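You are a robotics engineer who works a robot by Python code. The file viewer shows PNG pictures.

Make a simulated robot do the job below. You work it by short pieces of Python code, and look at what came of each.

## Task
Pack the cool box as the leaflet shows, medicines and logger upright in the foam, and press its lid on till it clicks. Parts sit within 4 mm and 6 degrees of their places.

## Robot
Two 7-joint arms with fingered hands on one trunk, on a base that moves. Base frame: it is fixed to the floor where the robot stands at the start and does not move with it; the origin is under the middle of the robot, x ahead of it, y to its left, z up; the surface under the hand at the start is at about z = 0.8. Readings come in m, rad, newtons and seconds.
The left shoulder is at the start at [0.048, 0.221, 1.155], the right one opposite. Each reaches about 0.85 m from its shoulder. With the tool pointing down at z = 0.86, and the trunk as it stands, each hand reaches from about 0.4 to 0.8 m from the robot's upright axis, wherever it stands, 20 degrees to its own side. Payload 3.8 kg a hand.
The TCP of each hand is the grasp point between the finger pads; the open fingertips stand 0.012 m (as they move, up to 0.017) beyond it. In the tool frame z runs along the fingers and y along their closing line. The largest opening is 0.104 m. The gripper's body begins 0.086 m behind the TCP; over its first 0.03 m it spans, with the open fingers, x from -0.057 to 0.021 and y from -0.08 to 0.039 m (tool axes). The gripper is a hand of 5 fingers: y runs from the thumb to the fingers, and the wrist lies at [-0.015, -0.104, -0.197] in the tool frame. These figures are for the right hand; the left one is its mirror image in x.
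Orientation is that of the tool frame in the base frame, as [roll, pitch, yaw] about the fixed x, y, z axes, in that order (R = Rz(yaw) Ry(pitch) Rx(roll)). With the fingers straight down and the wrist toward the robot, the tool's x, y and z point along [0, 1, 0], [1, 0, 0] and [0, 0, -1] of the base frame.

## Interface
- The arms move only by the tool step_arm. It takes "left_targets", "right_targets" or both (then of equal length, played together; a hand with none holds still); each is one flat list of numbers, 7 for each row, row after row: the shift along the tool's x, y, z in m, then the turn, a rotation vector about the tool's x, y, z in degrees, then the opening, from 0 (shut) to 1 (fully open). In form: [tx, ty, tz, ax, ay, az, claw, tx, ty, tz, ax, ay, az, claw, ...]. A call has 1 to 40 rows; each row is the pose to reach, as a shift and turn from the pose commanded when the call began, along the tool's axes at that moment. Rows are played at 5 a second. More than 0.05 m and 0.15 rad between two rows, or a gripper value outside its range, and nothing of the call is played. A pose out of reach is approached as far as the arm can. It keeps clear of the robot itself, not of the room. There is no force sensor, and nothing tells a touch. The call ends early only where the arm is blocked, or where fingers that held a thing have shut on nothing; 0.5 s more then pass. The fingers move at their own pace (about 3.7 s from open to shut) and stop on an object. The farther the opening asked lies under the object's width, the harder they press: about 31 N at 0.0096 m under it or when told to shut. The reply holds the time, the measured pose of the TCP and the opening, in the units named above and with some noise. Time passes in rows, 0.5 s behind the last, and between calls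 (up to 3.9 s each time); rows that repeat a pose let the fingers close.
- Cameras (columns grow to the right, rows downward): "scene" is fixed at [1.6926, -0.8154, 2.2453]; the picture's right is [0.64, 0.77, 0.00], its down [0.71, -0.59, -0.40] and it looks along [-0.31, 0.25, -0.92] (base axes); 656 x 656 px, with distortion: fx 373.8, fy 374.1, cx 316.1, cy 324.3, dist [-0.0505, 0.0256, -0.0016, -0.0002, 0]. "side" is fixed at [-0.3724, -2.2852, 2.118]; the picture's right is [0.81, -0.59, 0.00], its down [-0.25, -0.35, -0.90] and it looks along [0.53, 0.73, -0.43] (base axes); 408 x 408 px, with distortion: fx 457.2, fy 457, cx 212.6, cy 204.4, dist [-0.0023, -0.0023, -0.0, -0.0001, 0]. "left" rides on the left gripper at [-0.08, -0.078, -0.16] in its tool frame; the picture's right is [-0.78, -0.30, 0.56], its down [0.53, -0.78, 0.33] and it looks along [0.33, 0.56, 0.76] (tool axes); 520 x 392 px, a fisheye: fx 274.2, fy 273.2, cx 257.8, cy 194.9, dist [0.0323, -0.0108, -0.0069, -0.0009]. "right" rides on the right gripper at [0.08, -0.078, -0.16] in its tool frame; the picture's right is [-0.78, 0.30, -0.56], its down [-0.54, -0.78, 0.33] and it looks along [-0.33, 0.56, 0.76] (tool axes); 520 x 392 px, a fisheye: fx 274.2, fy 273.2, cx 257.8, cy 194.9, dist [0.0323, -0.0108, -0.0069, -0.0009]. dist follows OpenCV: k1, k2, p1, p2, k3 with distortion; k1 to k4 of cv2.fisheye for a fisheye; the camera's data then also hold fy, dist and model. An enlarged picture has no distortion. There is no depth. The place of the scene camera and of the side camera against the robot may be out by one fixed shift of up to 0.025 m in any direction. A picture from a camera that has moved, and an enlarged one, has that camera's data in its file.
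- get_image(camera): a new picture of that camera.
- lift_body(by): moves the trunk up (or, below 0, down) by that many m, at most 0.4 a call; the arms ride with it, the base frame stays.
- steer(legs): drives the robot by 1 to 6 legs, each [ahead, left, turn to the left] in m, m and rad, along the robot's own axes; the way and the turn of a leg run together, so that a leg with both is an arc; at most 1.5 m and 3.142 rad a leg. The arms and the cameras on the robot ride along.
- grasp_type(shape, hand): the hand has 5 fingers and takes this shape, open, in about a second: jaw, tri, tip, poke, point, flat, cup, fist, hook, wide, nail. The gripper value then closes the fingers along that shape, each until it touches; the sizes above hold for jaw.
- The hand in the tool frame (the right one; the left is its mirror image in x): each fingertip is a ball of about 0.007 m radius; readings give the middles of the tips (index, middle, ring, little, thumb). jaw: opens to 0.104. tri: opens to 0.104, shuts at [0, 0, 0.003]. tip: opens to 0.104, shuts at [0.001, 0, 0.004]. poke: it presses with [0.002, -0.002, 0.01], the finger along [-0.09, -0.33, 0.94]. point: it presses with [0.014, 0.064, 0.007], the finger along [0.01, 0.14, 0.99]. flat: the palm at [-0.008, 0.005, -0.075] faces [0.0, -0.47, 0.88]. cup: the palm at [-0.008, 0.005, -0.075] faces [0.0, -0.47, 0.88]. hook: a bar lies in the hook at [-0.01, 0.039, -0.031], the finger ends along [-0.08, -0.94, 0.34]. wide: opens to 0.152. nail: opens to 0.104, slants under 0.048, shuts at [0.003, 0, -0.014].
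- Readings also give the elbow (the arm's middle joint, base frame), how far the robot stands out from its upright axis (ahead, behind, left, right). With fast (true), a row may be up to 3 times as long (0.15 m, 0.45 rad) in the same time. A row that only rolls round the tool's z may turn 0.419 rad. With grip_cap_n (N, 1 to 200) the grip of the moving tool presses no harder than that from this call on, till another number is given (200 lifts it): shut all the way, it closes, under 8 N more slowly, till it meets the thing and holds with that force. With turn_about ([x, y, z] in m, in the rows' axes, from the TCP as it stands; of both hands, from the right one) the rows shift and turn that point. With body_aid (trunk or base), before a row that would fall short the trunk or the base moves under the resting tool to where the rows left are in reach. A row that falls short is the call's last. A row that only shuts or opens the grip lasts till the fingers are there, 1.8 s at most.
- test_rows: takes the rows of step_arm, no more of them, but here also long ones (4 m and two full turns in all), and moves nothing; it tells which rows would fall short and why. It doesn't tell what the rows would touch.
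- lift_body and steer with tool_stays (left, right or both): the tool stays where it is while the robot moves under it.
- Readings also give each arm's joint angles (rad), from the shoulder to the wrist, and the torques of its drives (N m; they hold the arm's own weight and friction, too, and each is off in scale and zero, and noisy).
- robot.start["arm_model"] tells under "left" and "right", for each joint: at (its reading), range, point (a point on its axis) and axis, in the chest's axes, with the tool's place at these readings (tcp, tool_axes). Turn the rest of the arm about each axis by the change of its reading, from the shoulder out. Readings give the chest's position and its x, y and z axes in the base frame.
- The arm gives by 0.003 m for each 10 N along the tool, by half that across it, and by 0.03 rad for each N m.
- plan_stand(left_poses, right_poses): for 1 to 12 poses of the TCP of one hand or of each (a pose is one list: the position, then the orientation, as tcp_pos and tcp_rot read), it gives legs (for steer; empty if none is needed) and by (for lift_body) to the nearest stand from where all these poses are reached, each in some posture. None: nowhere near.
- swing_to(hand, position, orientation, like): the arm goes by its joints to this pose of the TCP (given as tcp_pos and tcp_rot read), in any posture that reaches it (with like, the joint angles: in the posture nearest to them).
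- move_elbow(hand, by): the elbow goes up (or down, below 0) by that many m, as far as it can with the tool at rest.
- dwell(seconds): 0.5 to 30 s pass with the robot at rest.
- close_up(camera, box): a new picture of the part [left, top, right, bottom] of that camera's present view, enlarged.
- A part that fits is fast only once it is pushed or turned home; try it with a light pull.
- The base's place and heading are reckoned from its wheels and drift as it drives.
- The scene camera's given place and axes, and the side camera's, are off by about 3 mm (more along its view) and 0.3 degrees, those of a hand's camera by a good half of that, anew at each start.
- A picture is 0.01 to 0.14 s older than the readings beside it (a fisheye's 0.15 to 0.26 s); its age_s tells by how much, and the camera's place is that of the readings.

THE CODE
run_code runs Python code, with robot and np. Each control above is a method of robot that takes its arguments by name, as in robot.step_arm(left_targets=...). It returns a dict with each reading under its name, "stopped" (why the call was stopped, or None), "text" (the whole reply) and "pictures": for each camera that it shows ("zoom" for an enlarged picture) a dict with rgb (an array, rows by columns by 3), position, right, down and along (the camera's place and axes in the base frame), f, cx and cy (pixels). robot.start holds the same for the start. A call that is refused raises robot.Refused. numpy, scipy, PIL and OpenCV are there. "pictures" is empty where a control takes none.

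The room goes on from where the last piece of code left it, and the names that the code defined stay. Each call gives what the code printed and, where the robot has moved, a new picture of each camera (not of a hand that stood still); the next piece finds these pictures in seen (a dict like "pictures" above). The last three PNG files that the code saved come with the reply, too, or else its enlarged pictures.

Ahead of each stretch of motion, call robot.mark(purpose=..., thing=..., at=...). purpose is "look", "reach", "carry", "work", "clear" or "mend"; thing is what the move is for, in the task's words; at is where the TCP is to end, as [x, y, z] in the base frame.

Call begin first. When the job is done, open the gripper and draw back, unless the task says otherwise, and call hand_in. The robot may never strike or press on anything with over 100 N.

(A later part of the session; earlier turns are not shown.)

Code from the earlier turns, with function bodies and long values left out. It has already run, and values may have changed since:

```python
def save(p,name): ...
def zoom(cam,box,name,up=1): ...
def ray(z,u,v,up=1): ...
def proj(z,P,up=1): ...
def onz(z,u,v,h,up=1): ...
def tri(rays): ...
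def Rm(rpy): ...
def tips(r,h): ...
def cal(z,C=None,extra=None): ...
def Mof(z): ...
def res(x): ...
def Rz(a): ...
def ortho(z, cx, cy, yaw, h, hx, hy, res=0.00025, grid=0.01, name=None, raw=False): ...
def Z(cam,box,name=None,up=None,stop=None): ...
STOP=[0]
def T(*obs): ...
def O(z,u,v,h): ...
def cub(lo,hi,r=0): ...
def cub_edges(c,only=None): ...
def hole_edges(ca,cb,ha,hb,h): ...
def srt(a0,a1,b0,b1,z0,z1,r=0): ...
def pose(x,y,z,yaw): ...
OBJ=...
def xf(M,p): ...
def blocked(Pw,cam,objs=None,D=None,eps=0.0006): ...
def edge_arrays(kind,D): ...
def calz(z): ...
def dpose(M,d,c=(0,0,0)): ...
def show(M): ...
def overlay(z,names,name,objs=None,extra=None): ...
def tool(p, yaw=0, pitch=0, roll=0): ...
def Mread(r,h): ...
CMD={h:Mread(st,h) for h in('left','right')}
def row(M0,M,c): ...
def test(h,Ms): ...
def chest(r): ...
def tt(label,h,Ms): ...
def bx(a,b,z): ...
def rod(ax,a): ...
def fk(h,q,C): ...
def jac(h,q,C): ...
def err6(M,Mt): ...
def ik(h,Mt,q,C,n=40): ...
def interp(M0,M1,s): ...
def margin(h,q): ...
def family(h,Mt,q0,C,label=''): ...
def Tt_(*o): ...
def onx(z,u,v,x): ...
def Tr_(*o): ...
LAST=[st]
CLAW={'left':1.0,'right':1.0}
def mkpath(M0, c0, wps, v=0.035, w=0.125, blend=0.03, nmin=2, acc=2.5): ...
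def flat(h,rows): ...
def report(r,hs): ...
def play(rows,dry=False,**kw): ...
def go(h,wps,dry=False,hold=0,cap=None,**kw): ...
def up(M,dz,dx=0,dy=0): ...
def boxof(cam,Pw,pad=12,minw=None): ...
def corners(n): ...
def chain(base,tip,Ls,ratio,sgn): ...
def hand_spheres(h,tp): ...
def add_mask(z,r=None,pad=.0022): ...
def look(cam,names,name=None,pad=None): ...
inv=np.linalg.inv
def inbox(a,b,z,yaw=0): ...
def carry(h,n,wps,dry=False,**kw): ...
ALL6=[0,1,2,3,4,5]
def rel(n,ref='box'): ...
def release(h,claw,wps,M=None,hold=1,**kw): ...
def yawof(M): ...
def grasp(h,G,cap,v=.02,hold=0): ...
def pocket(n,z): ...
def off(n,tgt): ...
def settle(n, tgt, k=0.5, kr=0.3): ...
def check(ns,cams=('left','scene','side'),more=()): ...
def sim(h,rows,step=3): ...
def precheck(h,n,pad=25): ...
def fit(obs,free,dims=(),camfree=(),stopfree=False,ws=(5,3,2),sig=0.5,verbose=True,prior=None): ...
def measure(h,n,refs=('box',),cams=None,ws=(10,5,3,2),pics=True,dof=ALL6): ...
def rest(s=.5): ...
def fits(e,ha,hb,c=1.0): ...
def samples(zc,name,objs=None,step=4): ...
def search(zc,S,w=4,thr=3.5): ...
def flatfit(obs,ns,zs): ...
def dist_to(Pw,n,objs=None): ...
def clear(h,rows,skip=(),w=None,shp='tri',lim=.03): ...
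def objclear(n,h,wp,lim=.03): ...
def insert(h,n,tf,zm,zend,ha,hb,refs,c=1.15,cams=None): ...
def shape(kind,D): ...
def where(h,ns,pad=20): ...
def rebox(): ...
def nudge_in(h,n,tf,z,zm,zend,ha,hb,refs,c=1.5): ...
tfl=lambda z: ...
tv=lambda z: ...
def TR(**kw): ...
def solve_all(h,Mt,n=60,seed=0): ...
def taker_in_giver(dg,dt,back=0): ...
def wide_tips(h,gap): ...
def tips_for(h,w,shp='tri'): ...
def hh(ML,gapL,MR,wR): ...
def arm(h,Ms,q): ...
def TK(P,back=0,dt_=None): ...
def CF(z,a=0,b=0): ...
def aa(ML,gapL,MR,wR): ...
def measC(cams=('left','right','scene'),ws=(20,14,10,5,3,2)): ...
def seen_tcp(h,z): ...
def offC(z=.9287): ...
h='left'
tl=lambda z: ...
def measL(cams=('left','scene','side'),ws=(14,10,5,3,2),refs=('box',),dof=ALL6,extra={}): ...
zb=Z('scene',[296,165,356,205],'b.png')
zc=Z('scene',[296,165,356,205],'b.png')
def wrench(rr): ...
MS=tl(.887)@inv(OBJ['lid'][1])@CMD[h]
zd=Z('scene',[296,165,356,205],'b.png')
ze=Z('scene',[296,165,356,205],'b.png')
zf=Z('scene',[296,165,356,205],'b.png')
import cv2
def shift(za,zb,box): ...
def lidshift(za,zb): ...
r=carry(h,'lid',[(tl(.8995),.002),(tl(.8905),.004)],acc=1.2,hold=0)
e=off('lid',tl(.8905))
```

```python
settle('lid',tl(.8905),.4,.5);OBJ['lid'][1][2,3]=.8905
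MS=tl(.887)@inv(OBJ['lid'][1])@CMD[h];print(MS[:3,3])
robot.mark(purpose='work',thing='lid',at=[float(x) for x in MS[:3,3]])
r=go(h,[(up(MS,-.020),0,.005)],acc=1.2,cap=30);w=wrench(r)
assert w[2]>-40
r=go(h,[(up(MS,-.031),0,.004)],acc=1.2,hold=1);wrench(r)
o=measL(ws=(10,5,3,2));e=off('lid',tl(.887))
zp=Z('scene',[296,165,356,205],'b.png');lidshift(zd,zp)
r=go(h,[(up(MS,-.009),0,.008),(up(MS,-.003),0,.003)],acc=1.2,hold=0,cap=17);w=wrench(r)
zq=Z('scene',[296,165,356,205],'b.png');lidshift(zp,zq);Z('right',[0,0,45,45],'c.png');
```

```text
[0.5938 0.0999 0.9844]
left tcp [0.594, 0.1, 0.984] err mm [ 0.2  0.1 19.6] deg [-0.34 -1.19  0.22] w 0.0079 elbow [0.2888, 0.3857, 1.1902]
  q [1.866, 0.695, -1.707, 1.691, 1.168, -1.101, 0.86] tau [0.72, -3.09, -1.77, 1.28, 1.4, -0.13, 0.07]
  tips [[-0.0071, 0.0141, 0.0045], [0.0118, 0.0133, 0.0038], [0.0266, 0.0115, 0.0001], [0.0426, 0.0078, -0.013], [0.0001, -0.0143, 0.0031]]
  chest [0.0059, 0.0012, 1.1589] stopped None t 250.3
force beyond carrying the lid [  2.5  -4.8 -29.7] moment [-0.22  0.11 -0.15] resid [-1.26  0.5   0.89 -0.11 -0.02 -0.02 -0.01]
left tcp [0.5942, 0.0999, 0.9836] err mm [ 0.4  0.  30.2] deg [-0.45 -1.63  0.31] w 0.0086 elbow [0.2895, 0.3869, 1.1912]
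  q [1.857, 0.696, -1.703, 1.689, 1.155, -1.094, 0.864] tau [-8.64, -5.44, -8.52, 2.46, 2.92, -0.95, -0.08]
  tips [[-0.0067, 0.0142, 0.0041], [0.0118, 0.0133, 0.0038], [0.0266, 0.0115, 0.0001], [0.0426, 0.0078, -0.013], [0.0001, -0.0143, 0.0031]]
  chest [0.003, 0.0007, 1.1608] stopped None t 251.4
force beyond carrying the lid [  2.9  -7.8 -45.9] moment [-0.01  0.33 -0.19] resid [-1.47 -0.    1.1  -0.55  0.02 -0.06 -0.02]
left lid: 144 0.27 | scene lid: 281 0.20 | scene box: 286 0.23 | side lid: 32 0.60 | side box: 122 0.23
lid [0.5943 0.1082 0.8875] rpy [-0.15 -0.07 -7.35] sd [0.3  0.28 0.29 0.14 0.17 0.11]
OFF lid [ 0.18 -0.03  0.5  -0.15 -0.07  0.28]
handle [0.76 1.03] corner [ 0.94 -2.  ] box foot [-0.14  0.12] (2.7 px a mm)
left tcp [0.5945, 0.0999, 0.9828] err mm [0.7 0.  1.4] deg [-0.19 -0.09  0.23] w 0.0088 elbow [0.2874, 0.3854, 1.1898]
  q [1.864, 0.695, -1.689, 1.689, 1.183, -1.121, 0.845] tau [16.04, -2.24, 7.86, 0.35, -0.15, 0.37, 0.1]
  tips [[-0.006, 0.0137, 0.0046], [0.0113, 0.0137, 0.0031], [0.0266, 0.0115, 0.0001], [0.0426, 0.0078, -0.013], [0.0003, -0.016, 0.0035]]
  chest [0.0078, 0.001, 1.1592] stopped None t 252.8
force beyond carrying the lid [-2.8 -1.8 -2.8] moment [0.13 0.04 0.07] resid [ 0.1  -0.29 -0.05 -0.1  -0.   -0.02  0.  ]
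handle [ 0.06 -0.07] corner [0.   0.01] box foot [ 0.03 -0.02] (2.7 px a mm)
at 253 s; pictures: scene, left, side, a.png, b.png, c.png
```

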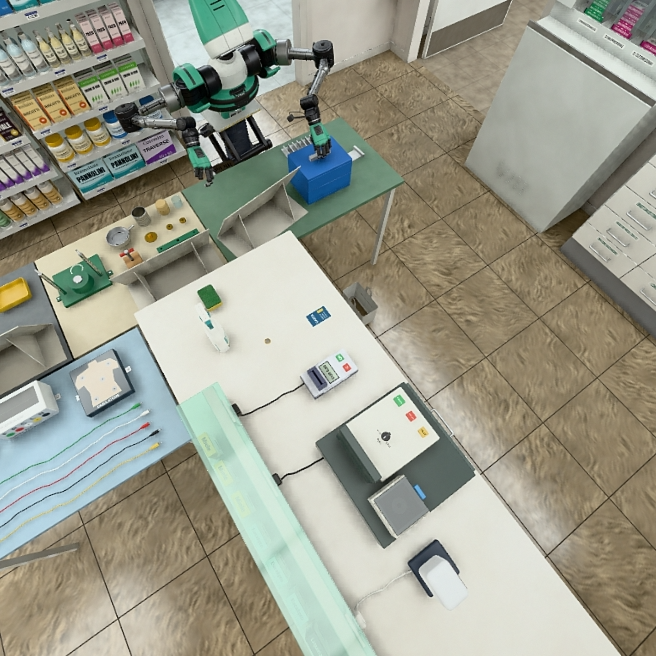

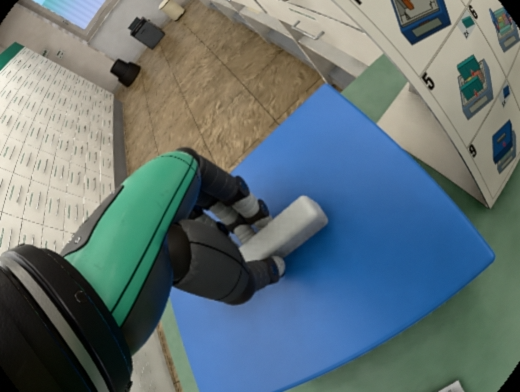

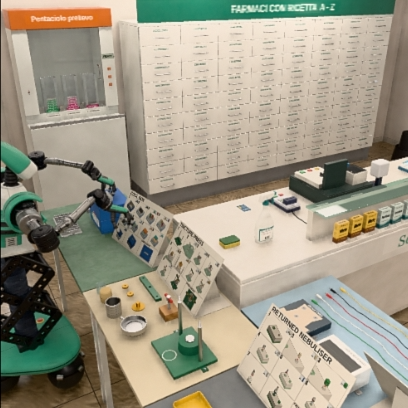

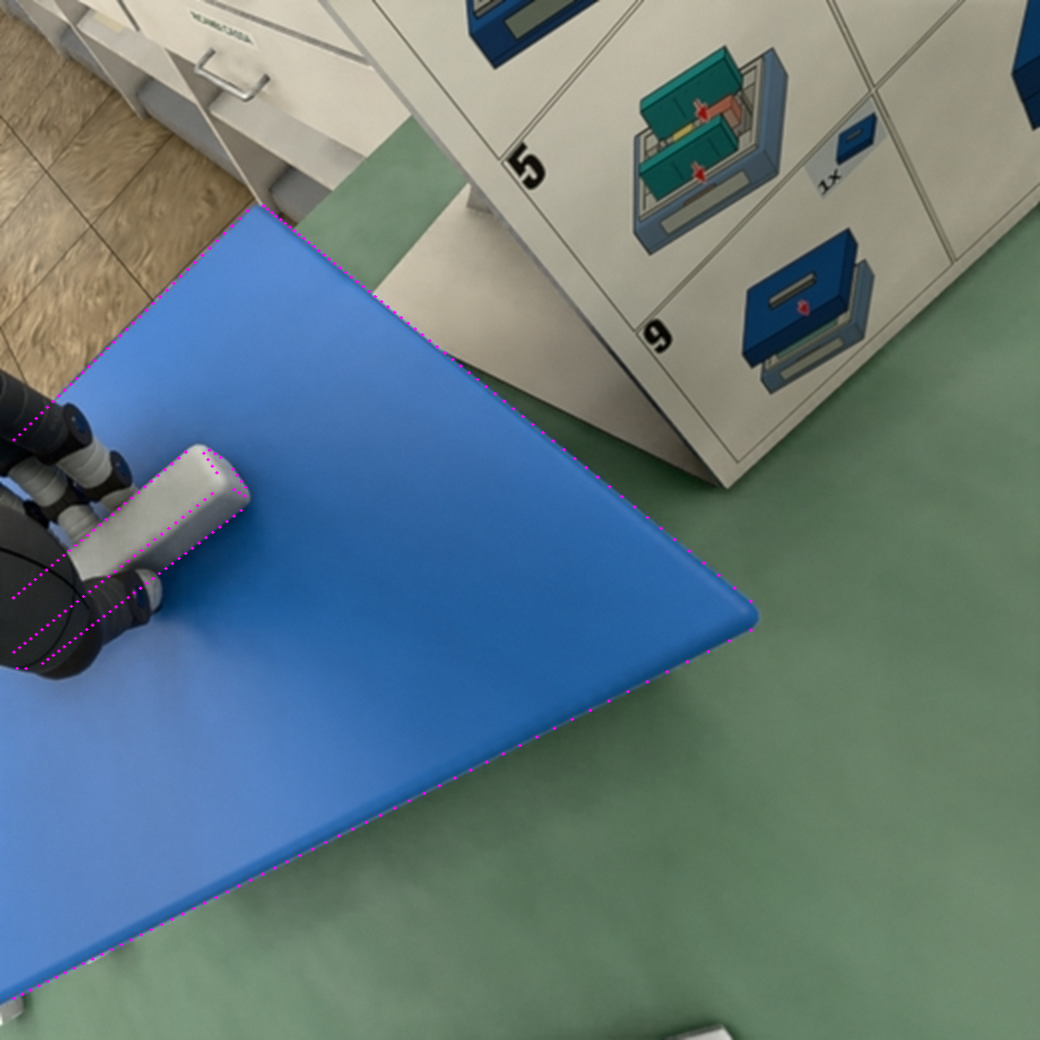

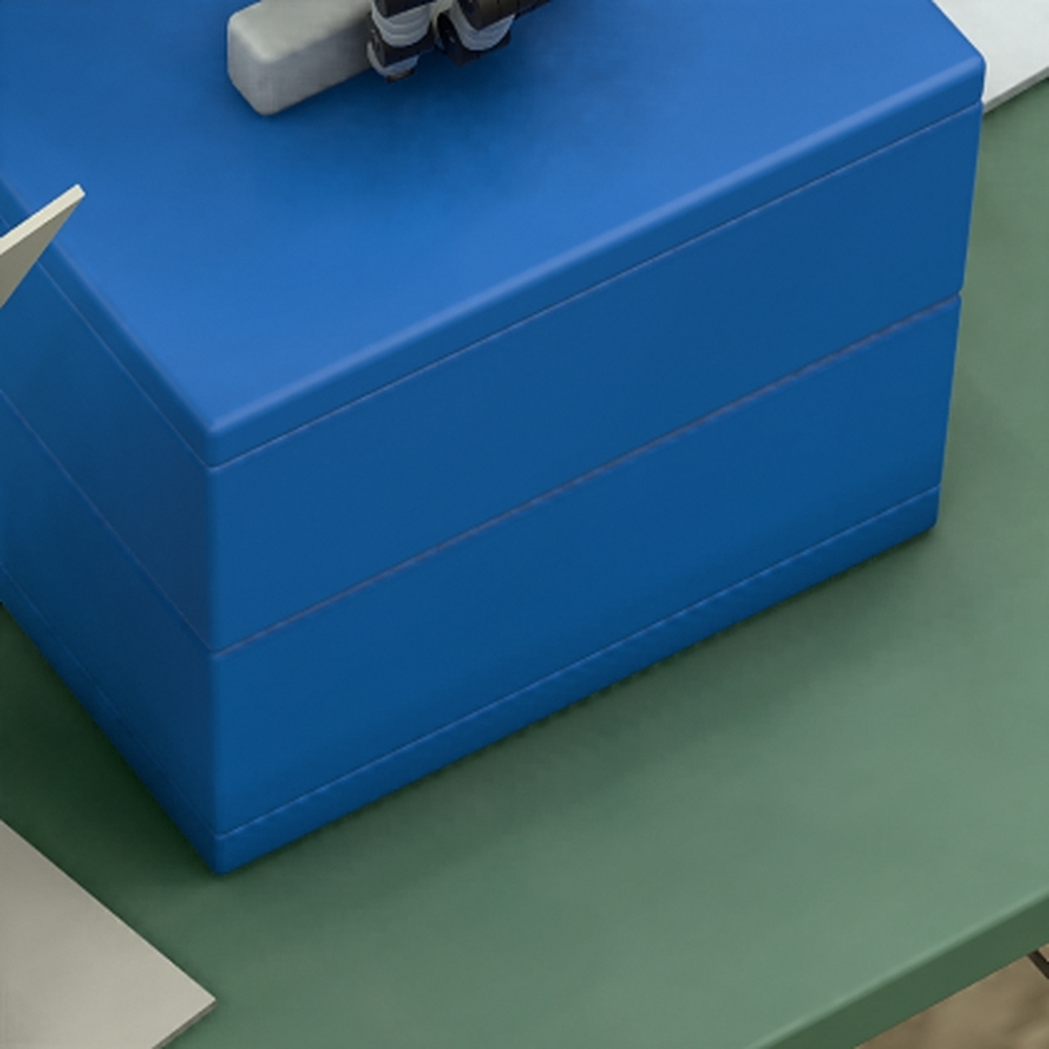

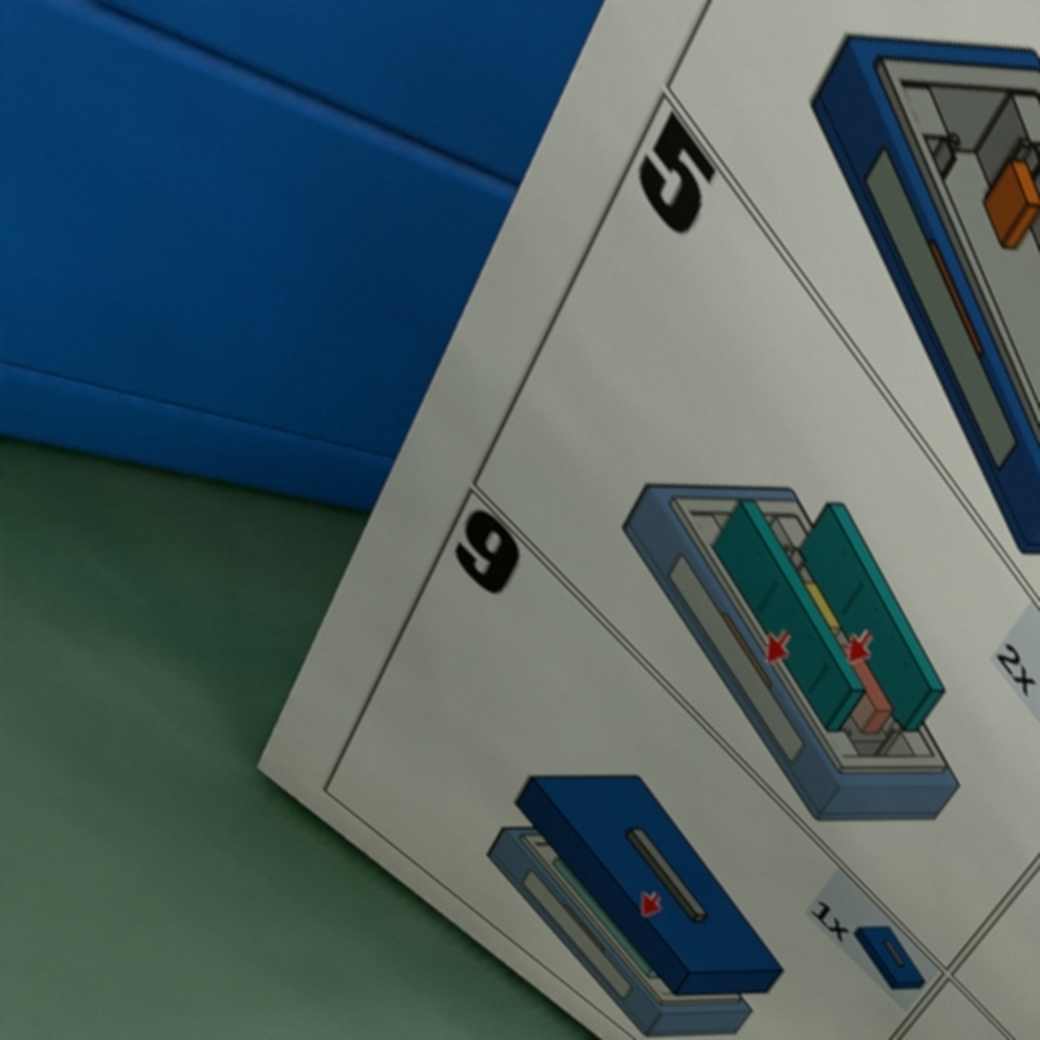

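```python
r=go(h,[(up(MS,-.0001,.0004,0),0,.0015)],acc=1.0,hold=1);w=wrench(r)
zr=Z('scene',[296,165,356,205],'b.png');lidshift(zp,zr);Z('right',[0,0,45,45],'c.png');
```

```text
left tcp [0.5946, 0.1, 0.983] err mm [ 0.4  0.1 -1.3] deg [-0.17 -0.04  0.18] w 0.0088 elbow [0.2874, 0.3854, 1.1898]
  q [1.864, 0.693, -1.688, 1.688, 1.187, -1.122, 0.843] tau [17.2, -0.77, 8.67, -0.47, -0.71, 0.71, 0.06]
  tips [[-0.006, 0.0137, 0.0046], [0.0113, 0.0137, 0.0031], [0.0266, 0.0115, 0.0001], [0.0426, 0.0078, -0.013], [0.0003, -0.016, 0.0035]]
  chest [0.0081, 0.0011, 1.1593] stopped None t 253.7
force beyond carrying the lid [-0.5 -0.4 -1.4] moment [-0.11 -0.05 -0.1 ] resid [ 0.04  0.28 -0.05  0.12  0.01  0.02 -0.  ]
handle [ 0.05 -0.08] corner [-0.01 -0.  ] box foot [0.03 0.  ] (2.7 px a mm)
at 254 s; pictures: scene, side, b.png, c.png
```

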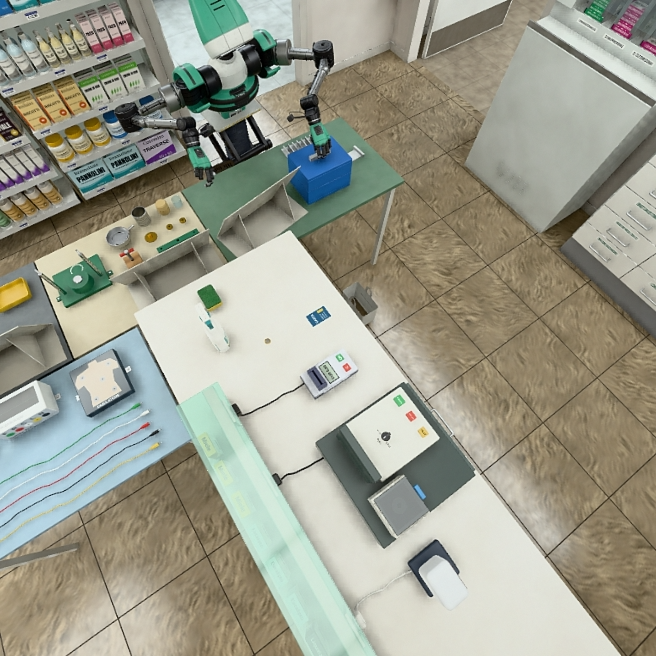

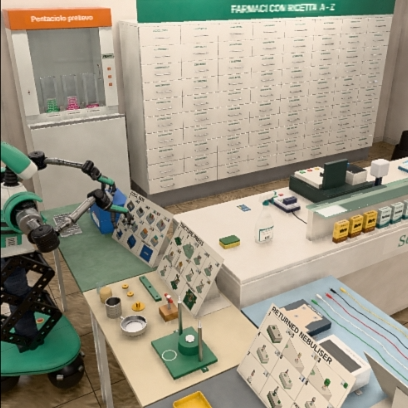

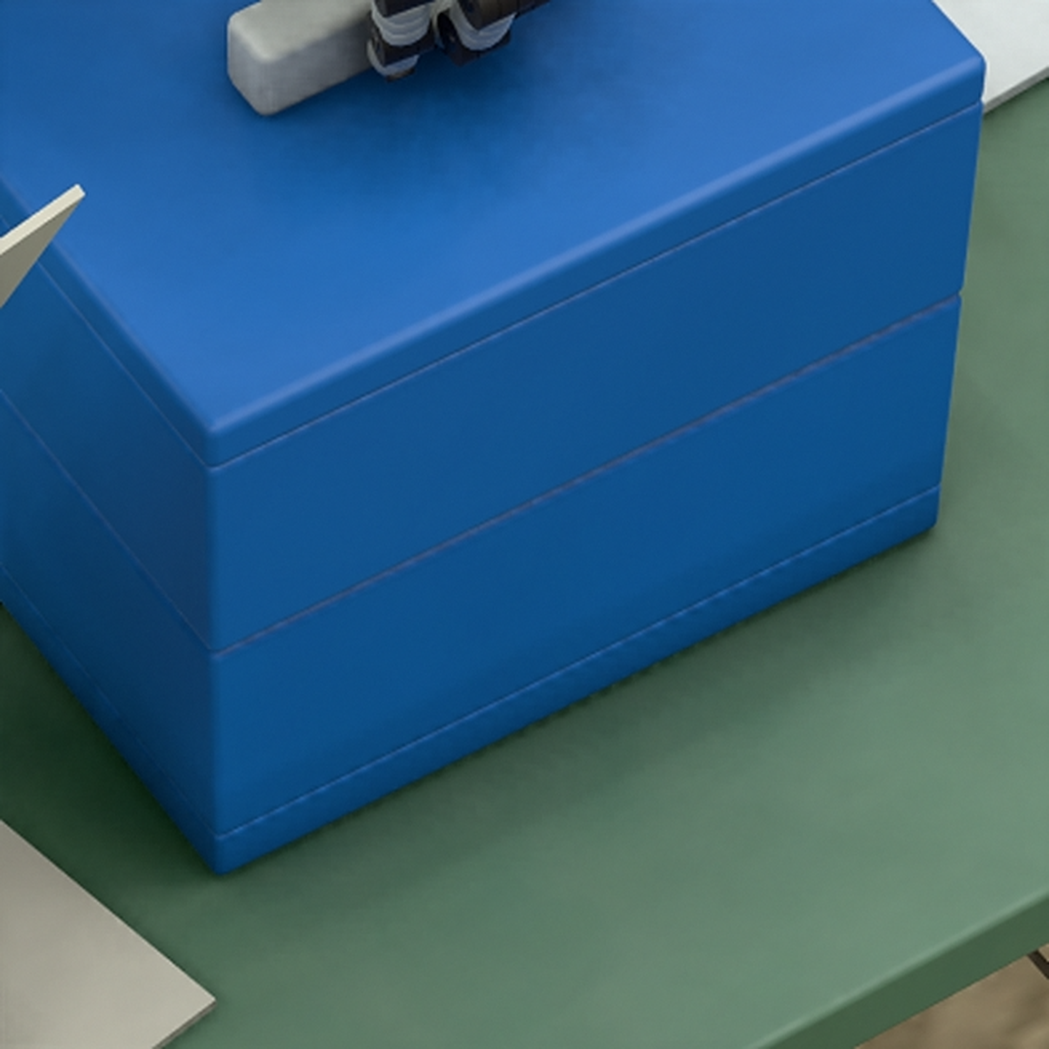

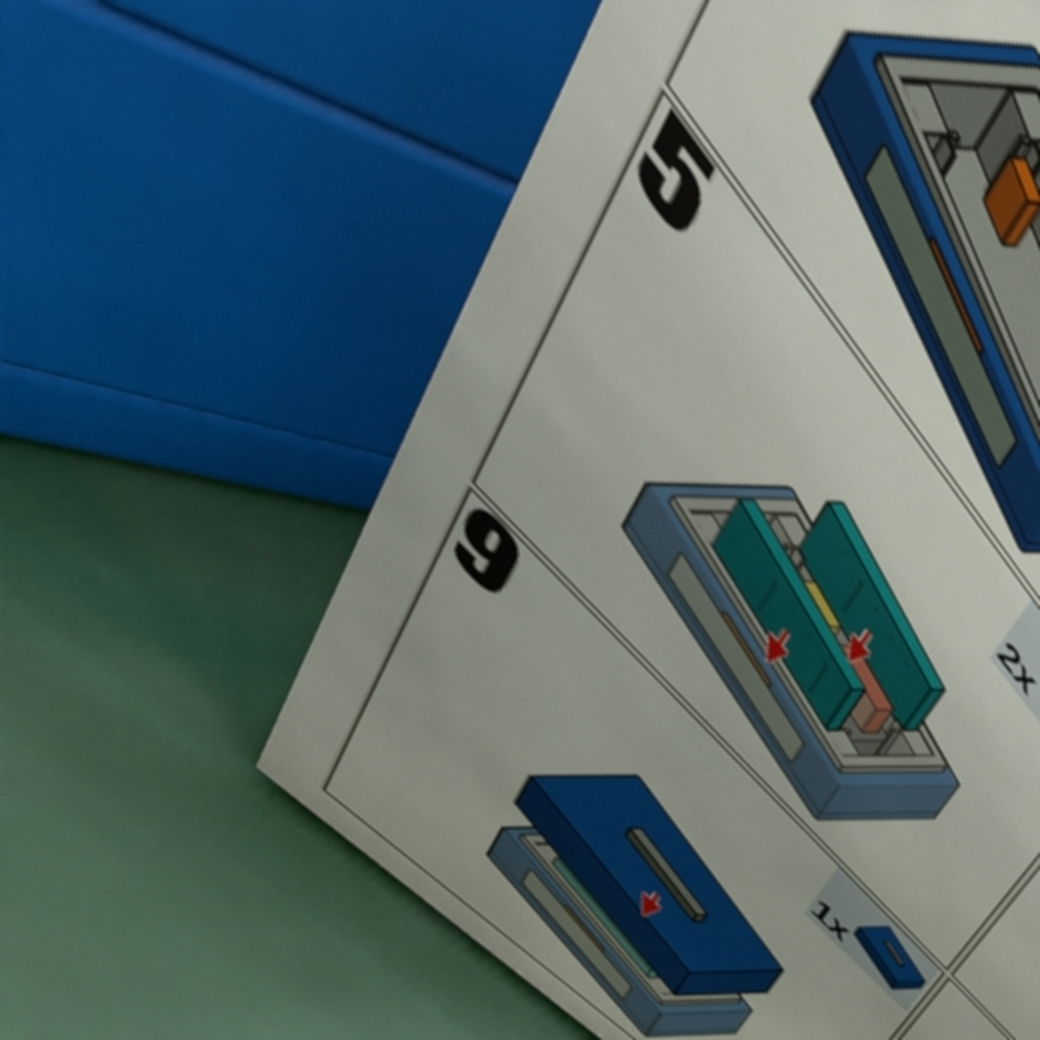

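```python
dz=-.0001
for k in range(3):
    dz+=float(np.clip((1.6-w[2])/2.0,.6,1.5))/1000
    r=go(h,[(up(MS,dz,.0004,0),0,.0015)],acc=1.0,hold=0);w=wrench(r)
    zr=Z('scene',[296,165,356,205],'b.png');print(round(dz*1000,1),end=' ');lidshift(zp,zr)
    if w[2]>1.2 or shift(zp,zr,(200,0,340,140))[1]<-1: break
```

```text
left tcp [0.5946, 0.1001, 0.9832] err mm [ 0.4  0.2 -2.6] deg [-0.14  0.07  0.18] w 0.0088 elbow [0.2874, 0.3854, 1.1898]
  q [1.864, 0.695, -1.688, 1.686, 1.189, -1.124, 0.841] tau [18.86, -0.3, 9.68, -0.78, -1.1, 0.83, 0.12]
  tips [[-0.006, 0.0137, 0.0046], [0.0113, 0.0137, 0.0031], [0.0266, 0.0115, 0.0001], [0.0426, 0.0078, -0.013], [0.0003, -0.016, 0.0035]]
  chest [0.0082, 0.001, 1.1593] stopped None t 254.2
force beyond carrying the lid [-0.1  0.1  1.1] moment [-0.11 -0.15 -0.02] resid [ 0.16  0.33 -0.15  0.29 -0.02  0.03  0.  ]
1.4 handle [ 0.04 -0.06] corner [-0.02 -0.  ] box foot [-0.08  0.02] (2.7 px a mm)
left tcp [0.5946, 0.1005, 0.9845] err mm [ 0.4  0.6 -1.9] deg [-0.14  0.07  0.18] w 0.0085 elbow [0.2874, 0.3859, 1.1896]
  q [1.864, 0.695, -1.688, 1.686, 1.189, -1.124, 0.84] tau [20.64, -0.05, 10.65, -1.5, -1.52, 0.98, 0.09]
  tips [[-0.006, 0.0137, 0.0046], [0.0113, 0.0137, 0.0031], [0.0266, 0.0115, 0.0001], [0.0426, 0.0078, -0.013], [-0.0007, -0.0166, 0.005]]
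  chest [0.0086, -0.0004, 1.1602] stopped None t 254.7
force beyond carrying the lid [1.3 0.5 3.7] moment [-0.05 -0.11 -0.02] resid [ 0.36  0.18 -0.28  0.21  0.    0.03  0.  ]
2.0 handle [-0.05 -0.07] corner [-0.    0.01] box foot [-0.05  0.01] (2.7 px a mm)
at 255 s; pictures: scene, side, b.png
```

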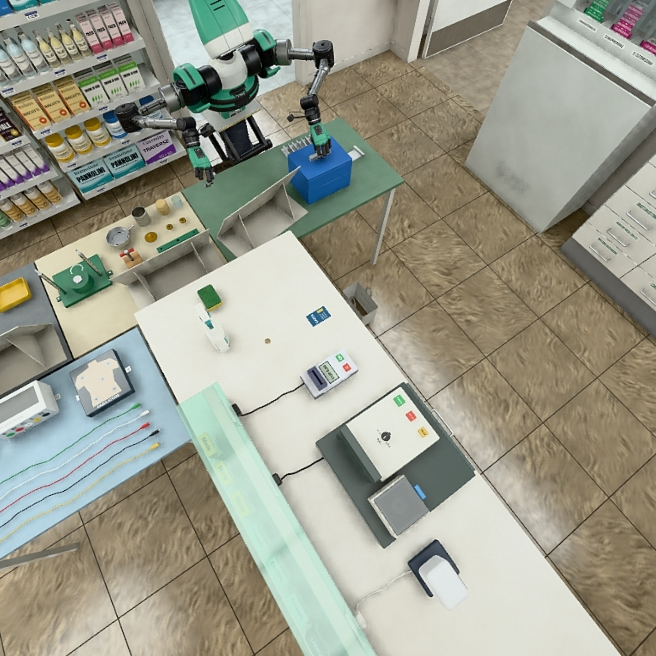

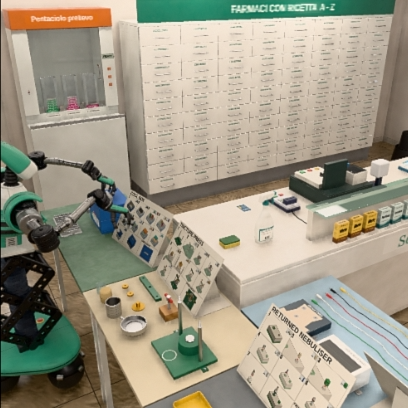

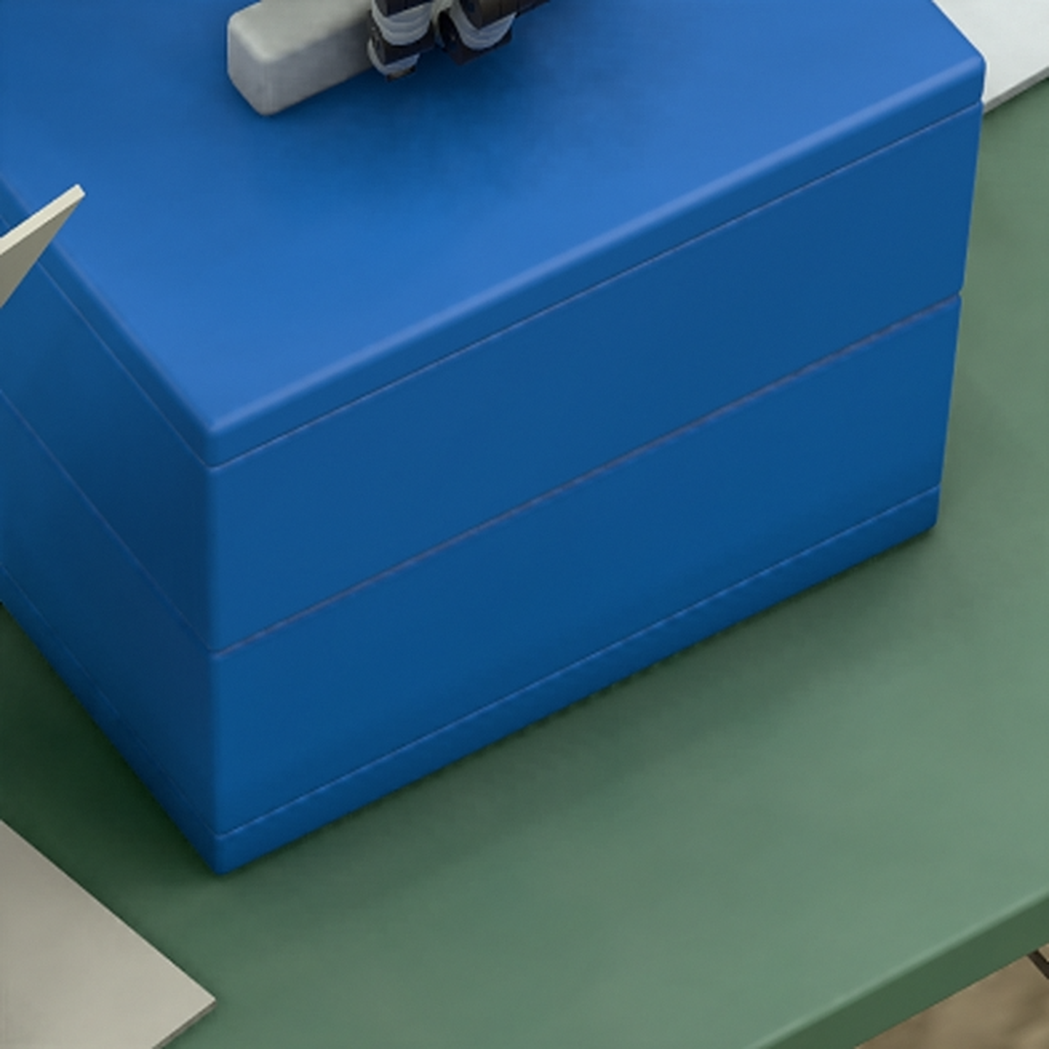

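```python
M=up(MS,-.004,.0004,0)
robot.mark(purpose='clear',thing='lid',at=[.50,.22,1.08])
rows=[(M,0),(M,0),(M,.28),(M,.28)]
r=robot.step_arm(left_targets=flat(h,rows));STOP[0]+=1;LAST[0]=r;CMD[h]=M.copy();CLAW[h]=.28;report(r,[h]);w=wrench(r)
zs=Z('scene',[296,165,356,205],'b.png');lidshift(zp,zs)
print('near corner',shift(zp,zs,(150,390,290,500)))
```

```text
left tcp [0.595, 0.0985, 0.9817] err mm [ 0.8 -1.4  1.3] deg [-0.15 -0.4   0.16] w 0.0385 elbow [0.289, 0.3854, 1.1931]
  q [1.871, 0.691, -1.71, 1.688, 1.183, -1.105, 0.853] tau [14.38, -0.52, 6.27, -0.21, -0.31, 0.09, 0.02]
  tips [[-0.0045, 0.0314, 0.0039], [0.011, 0.0257, 0.0036], [0.0279, 0.0291, 0.0009], [0.0416, 0.0306, -0.0118], [-0.0004, -0.0183, 0.0002]]
  chest [0.0083, 0.001, 1.1609] stopped None t 257.0
force beyond carrying the lid [-1.5  0.6 -6.2] moment [-0.11 -0.04 -0.06] resid [ 0.03  0.23 -0.03  0.1   0.01  0.02 -0.  ]
handle [-0.39 -0.46] corner [-0.01  0.03] box foot [0.07 0.08] (2.7 px a mm)
near corner [-0.08 -0.04]
at 257 s; pictures: scene, left, side, b.png
```

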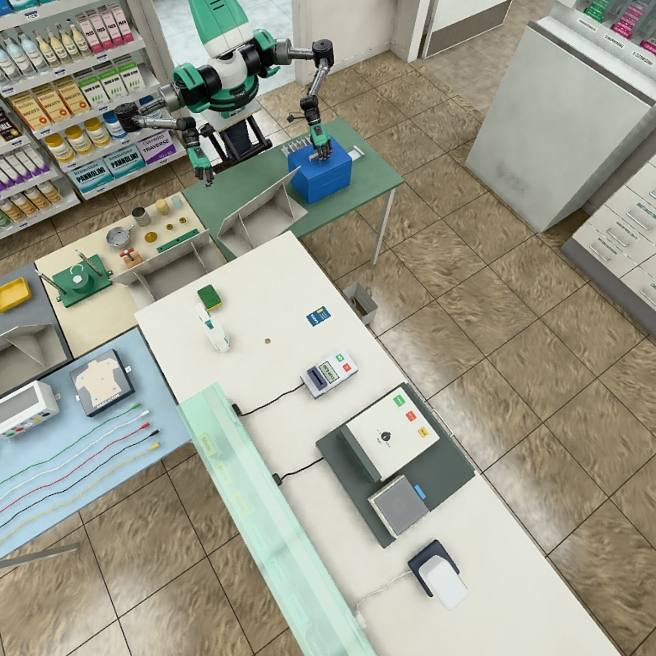

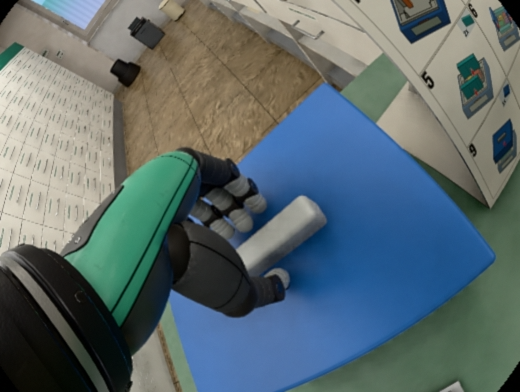

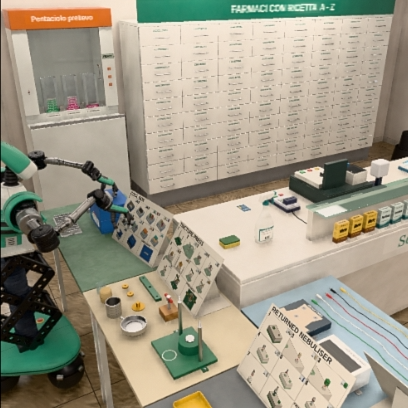

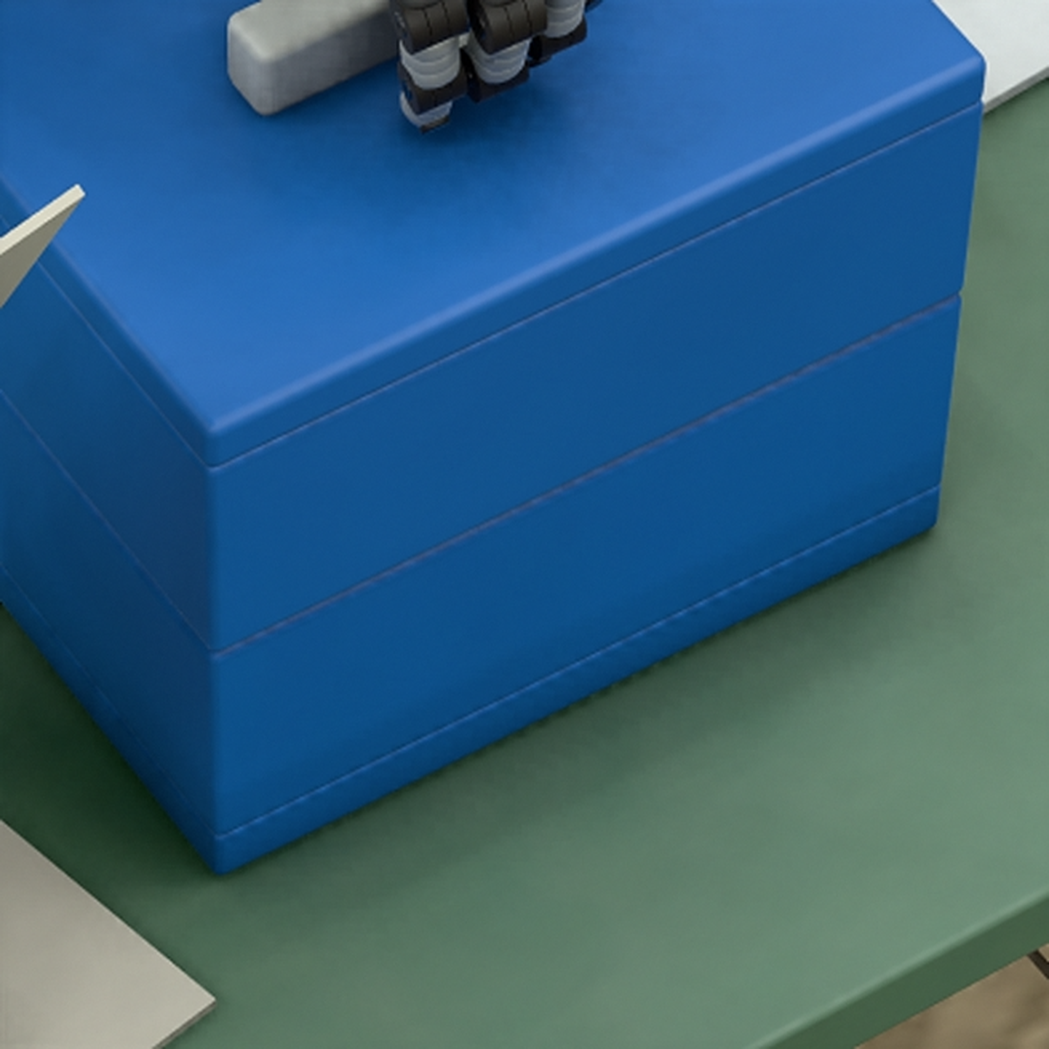

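```python
M=CMD[h]
E_=up(M,.10,-.13,.16)
robot.mark(purpose='clear',thing='lid',at=[float(x) for x in E_[:3,3]])
r=go(h,[(up(M,.008,-.001),.30,.005),(up(M,.045,-.001),.42,.018),(E_,.66)],acc=1.8)
zt=Z('scene',[296,165,356,205],'b.png');lidshift(zp,zt);print('near corner',shift(zp,zt,(150,390,290,500)))
OBJ['lid'][1]=tl(.887)
obs=[(look(c,['lid','box']),['lid','box']) for c in('scene','side')]+[(Z('left',[230,0,520,290],'c.png'),['lid','box'])]
fit(obs,{'lid':ALL6,'box':[0,1,5]},stopfree=True,ws=(6,3,2));print(show(OBJ['box'][1]),rel('lid'))
Z('scene',[180,90,410,290],'a.png');
```

```text
left tcp [0.4649, 0.2589, 1.0806] err mm [ 0.7 -1.   0.2] deg [-0.03 -0.19  0.11] w 0.1026 elbow [0.1326, 0.5017, 1.1865]
  q [2.039, 1.365, -1.531, 2.157, 1.449, -1.323, 0.559] tau [9.3, -3.58, 7.08, -1.74, -0.49, 0.53, 0.06]
  tips [[-0.0055, 0.0516, 0.0055], [0.0104, 0.0569, 0.0036], [0.0285, 0.0577, 0.0007], [0.0424, 0.0555, -0.0188], [-0.0002, -0.0584, 0.0023]]
  chest [0.0086, 0.0011, 1.1605] stopped None t 260.0
handle [ 2.47 -1.36] corner [ 0.   -0.06] box foot [ 0.12 -0.01] (2.7 px a mm)
near corner [-0.36  0.05]
scene lid: 310 0.14 | scene box: 287 0.28 | side lid: 63 0.11 | side box: 121 0.21 | left lid: 151 0.22 | left box: 50 0.25
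lid [0.5939 0.1083 0.8874] rpy [-0.12 -0.02 -7.38] sd [0.39 0.42 0.24 0.13 0.15 0.11]
box [0.5938 0.1083 0.8   ] rpy [ 0.   0.  -7.7] sd [0.36 0.4  0.08]
[0.5938 0.1083 0.8   ] rpy [ 0.   0.  -7.7] lid in box: mm [ 0.08  0.04 87.37] rpy [-0.12 -0.02  0.32]
at 260 s; pictures: scene, left, side, b.png, c.png, a.png
```

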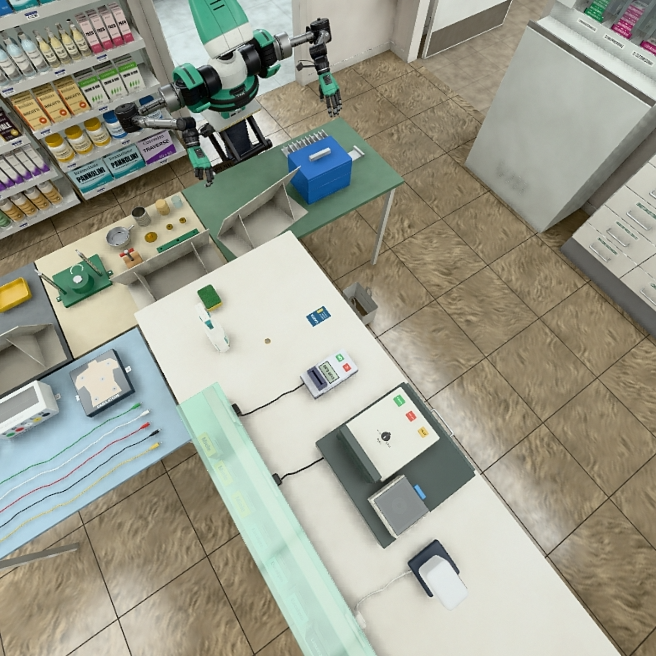

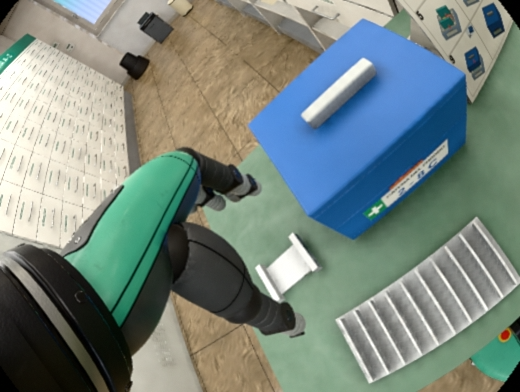

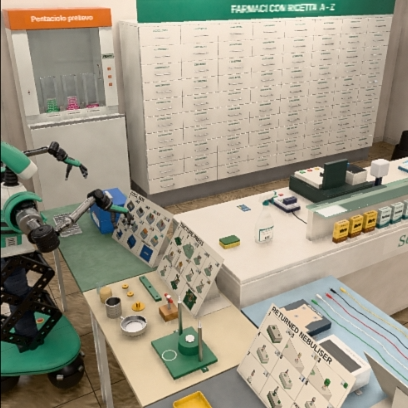

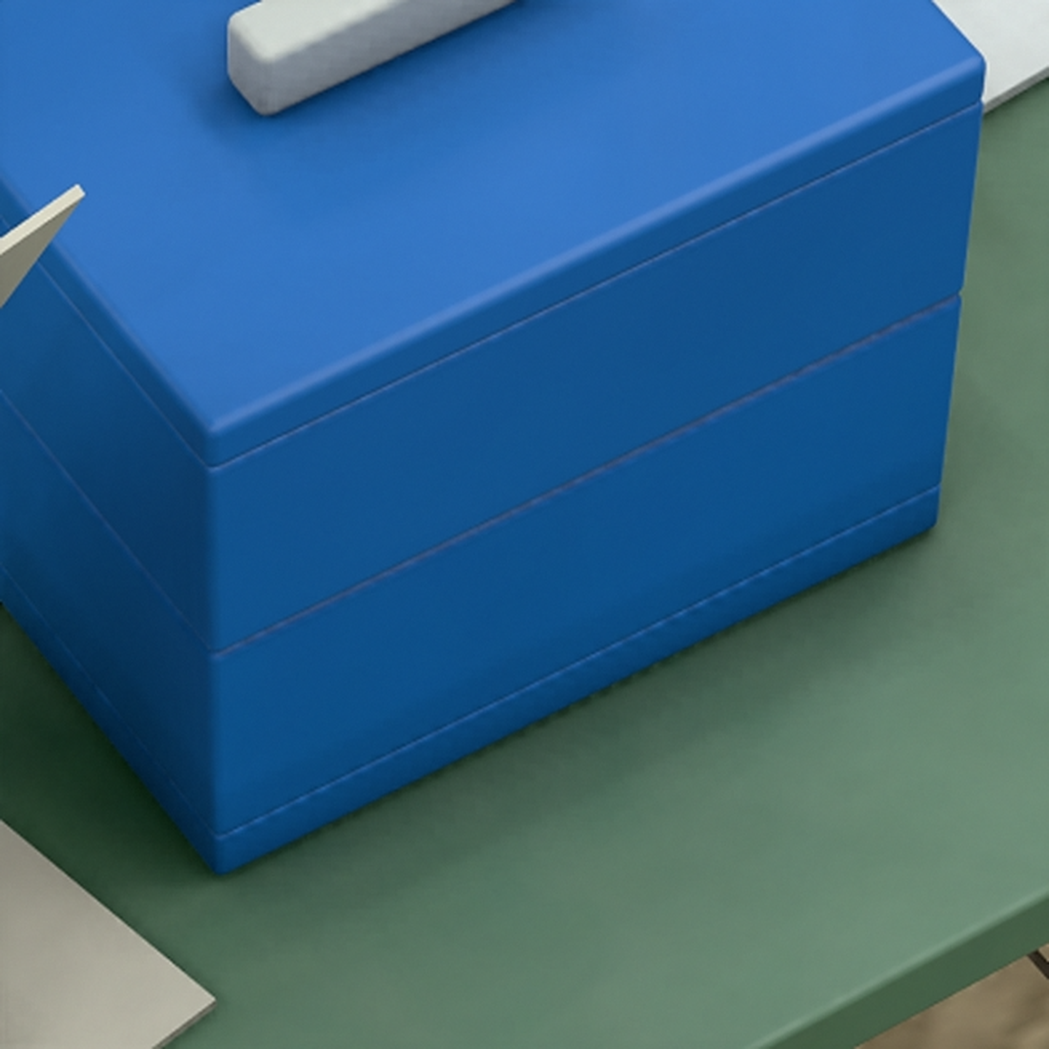

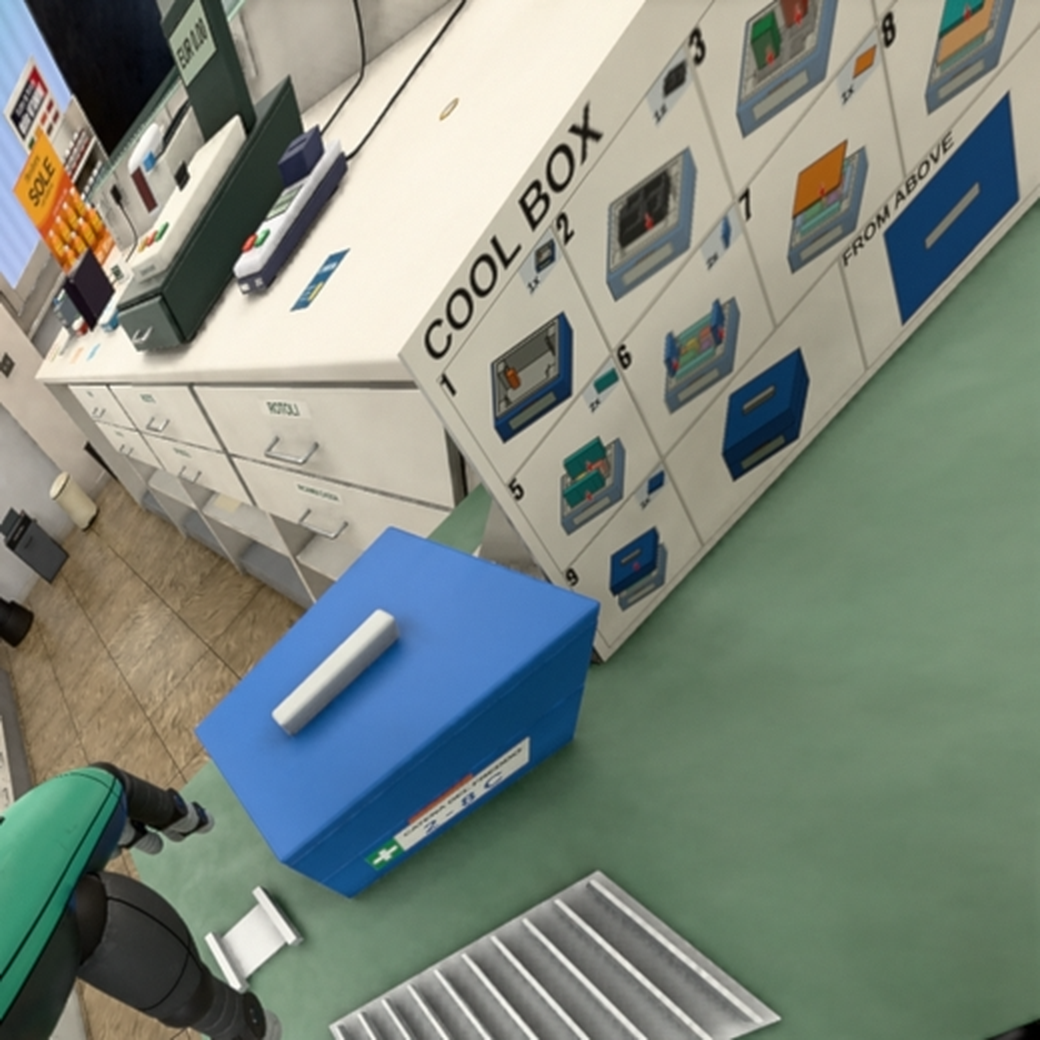

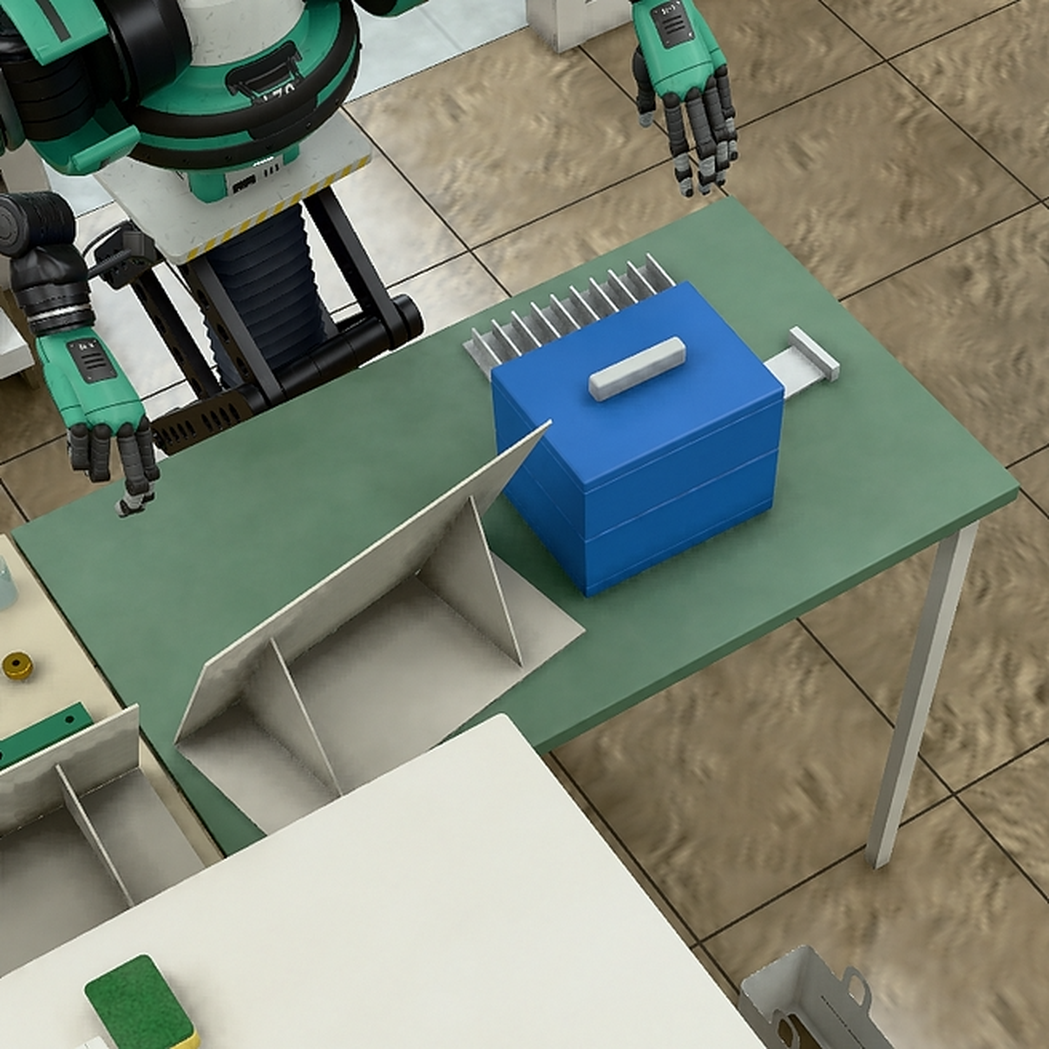

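Request:
hand_in()

```text
Handed in.
```

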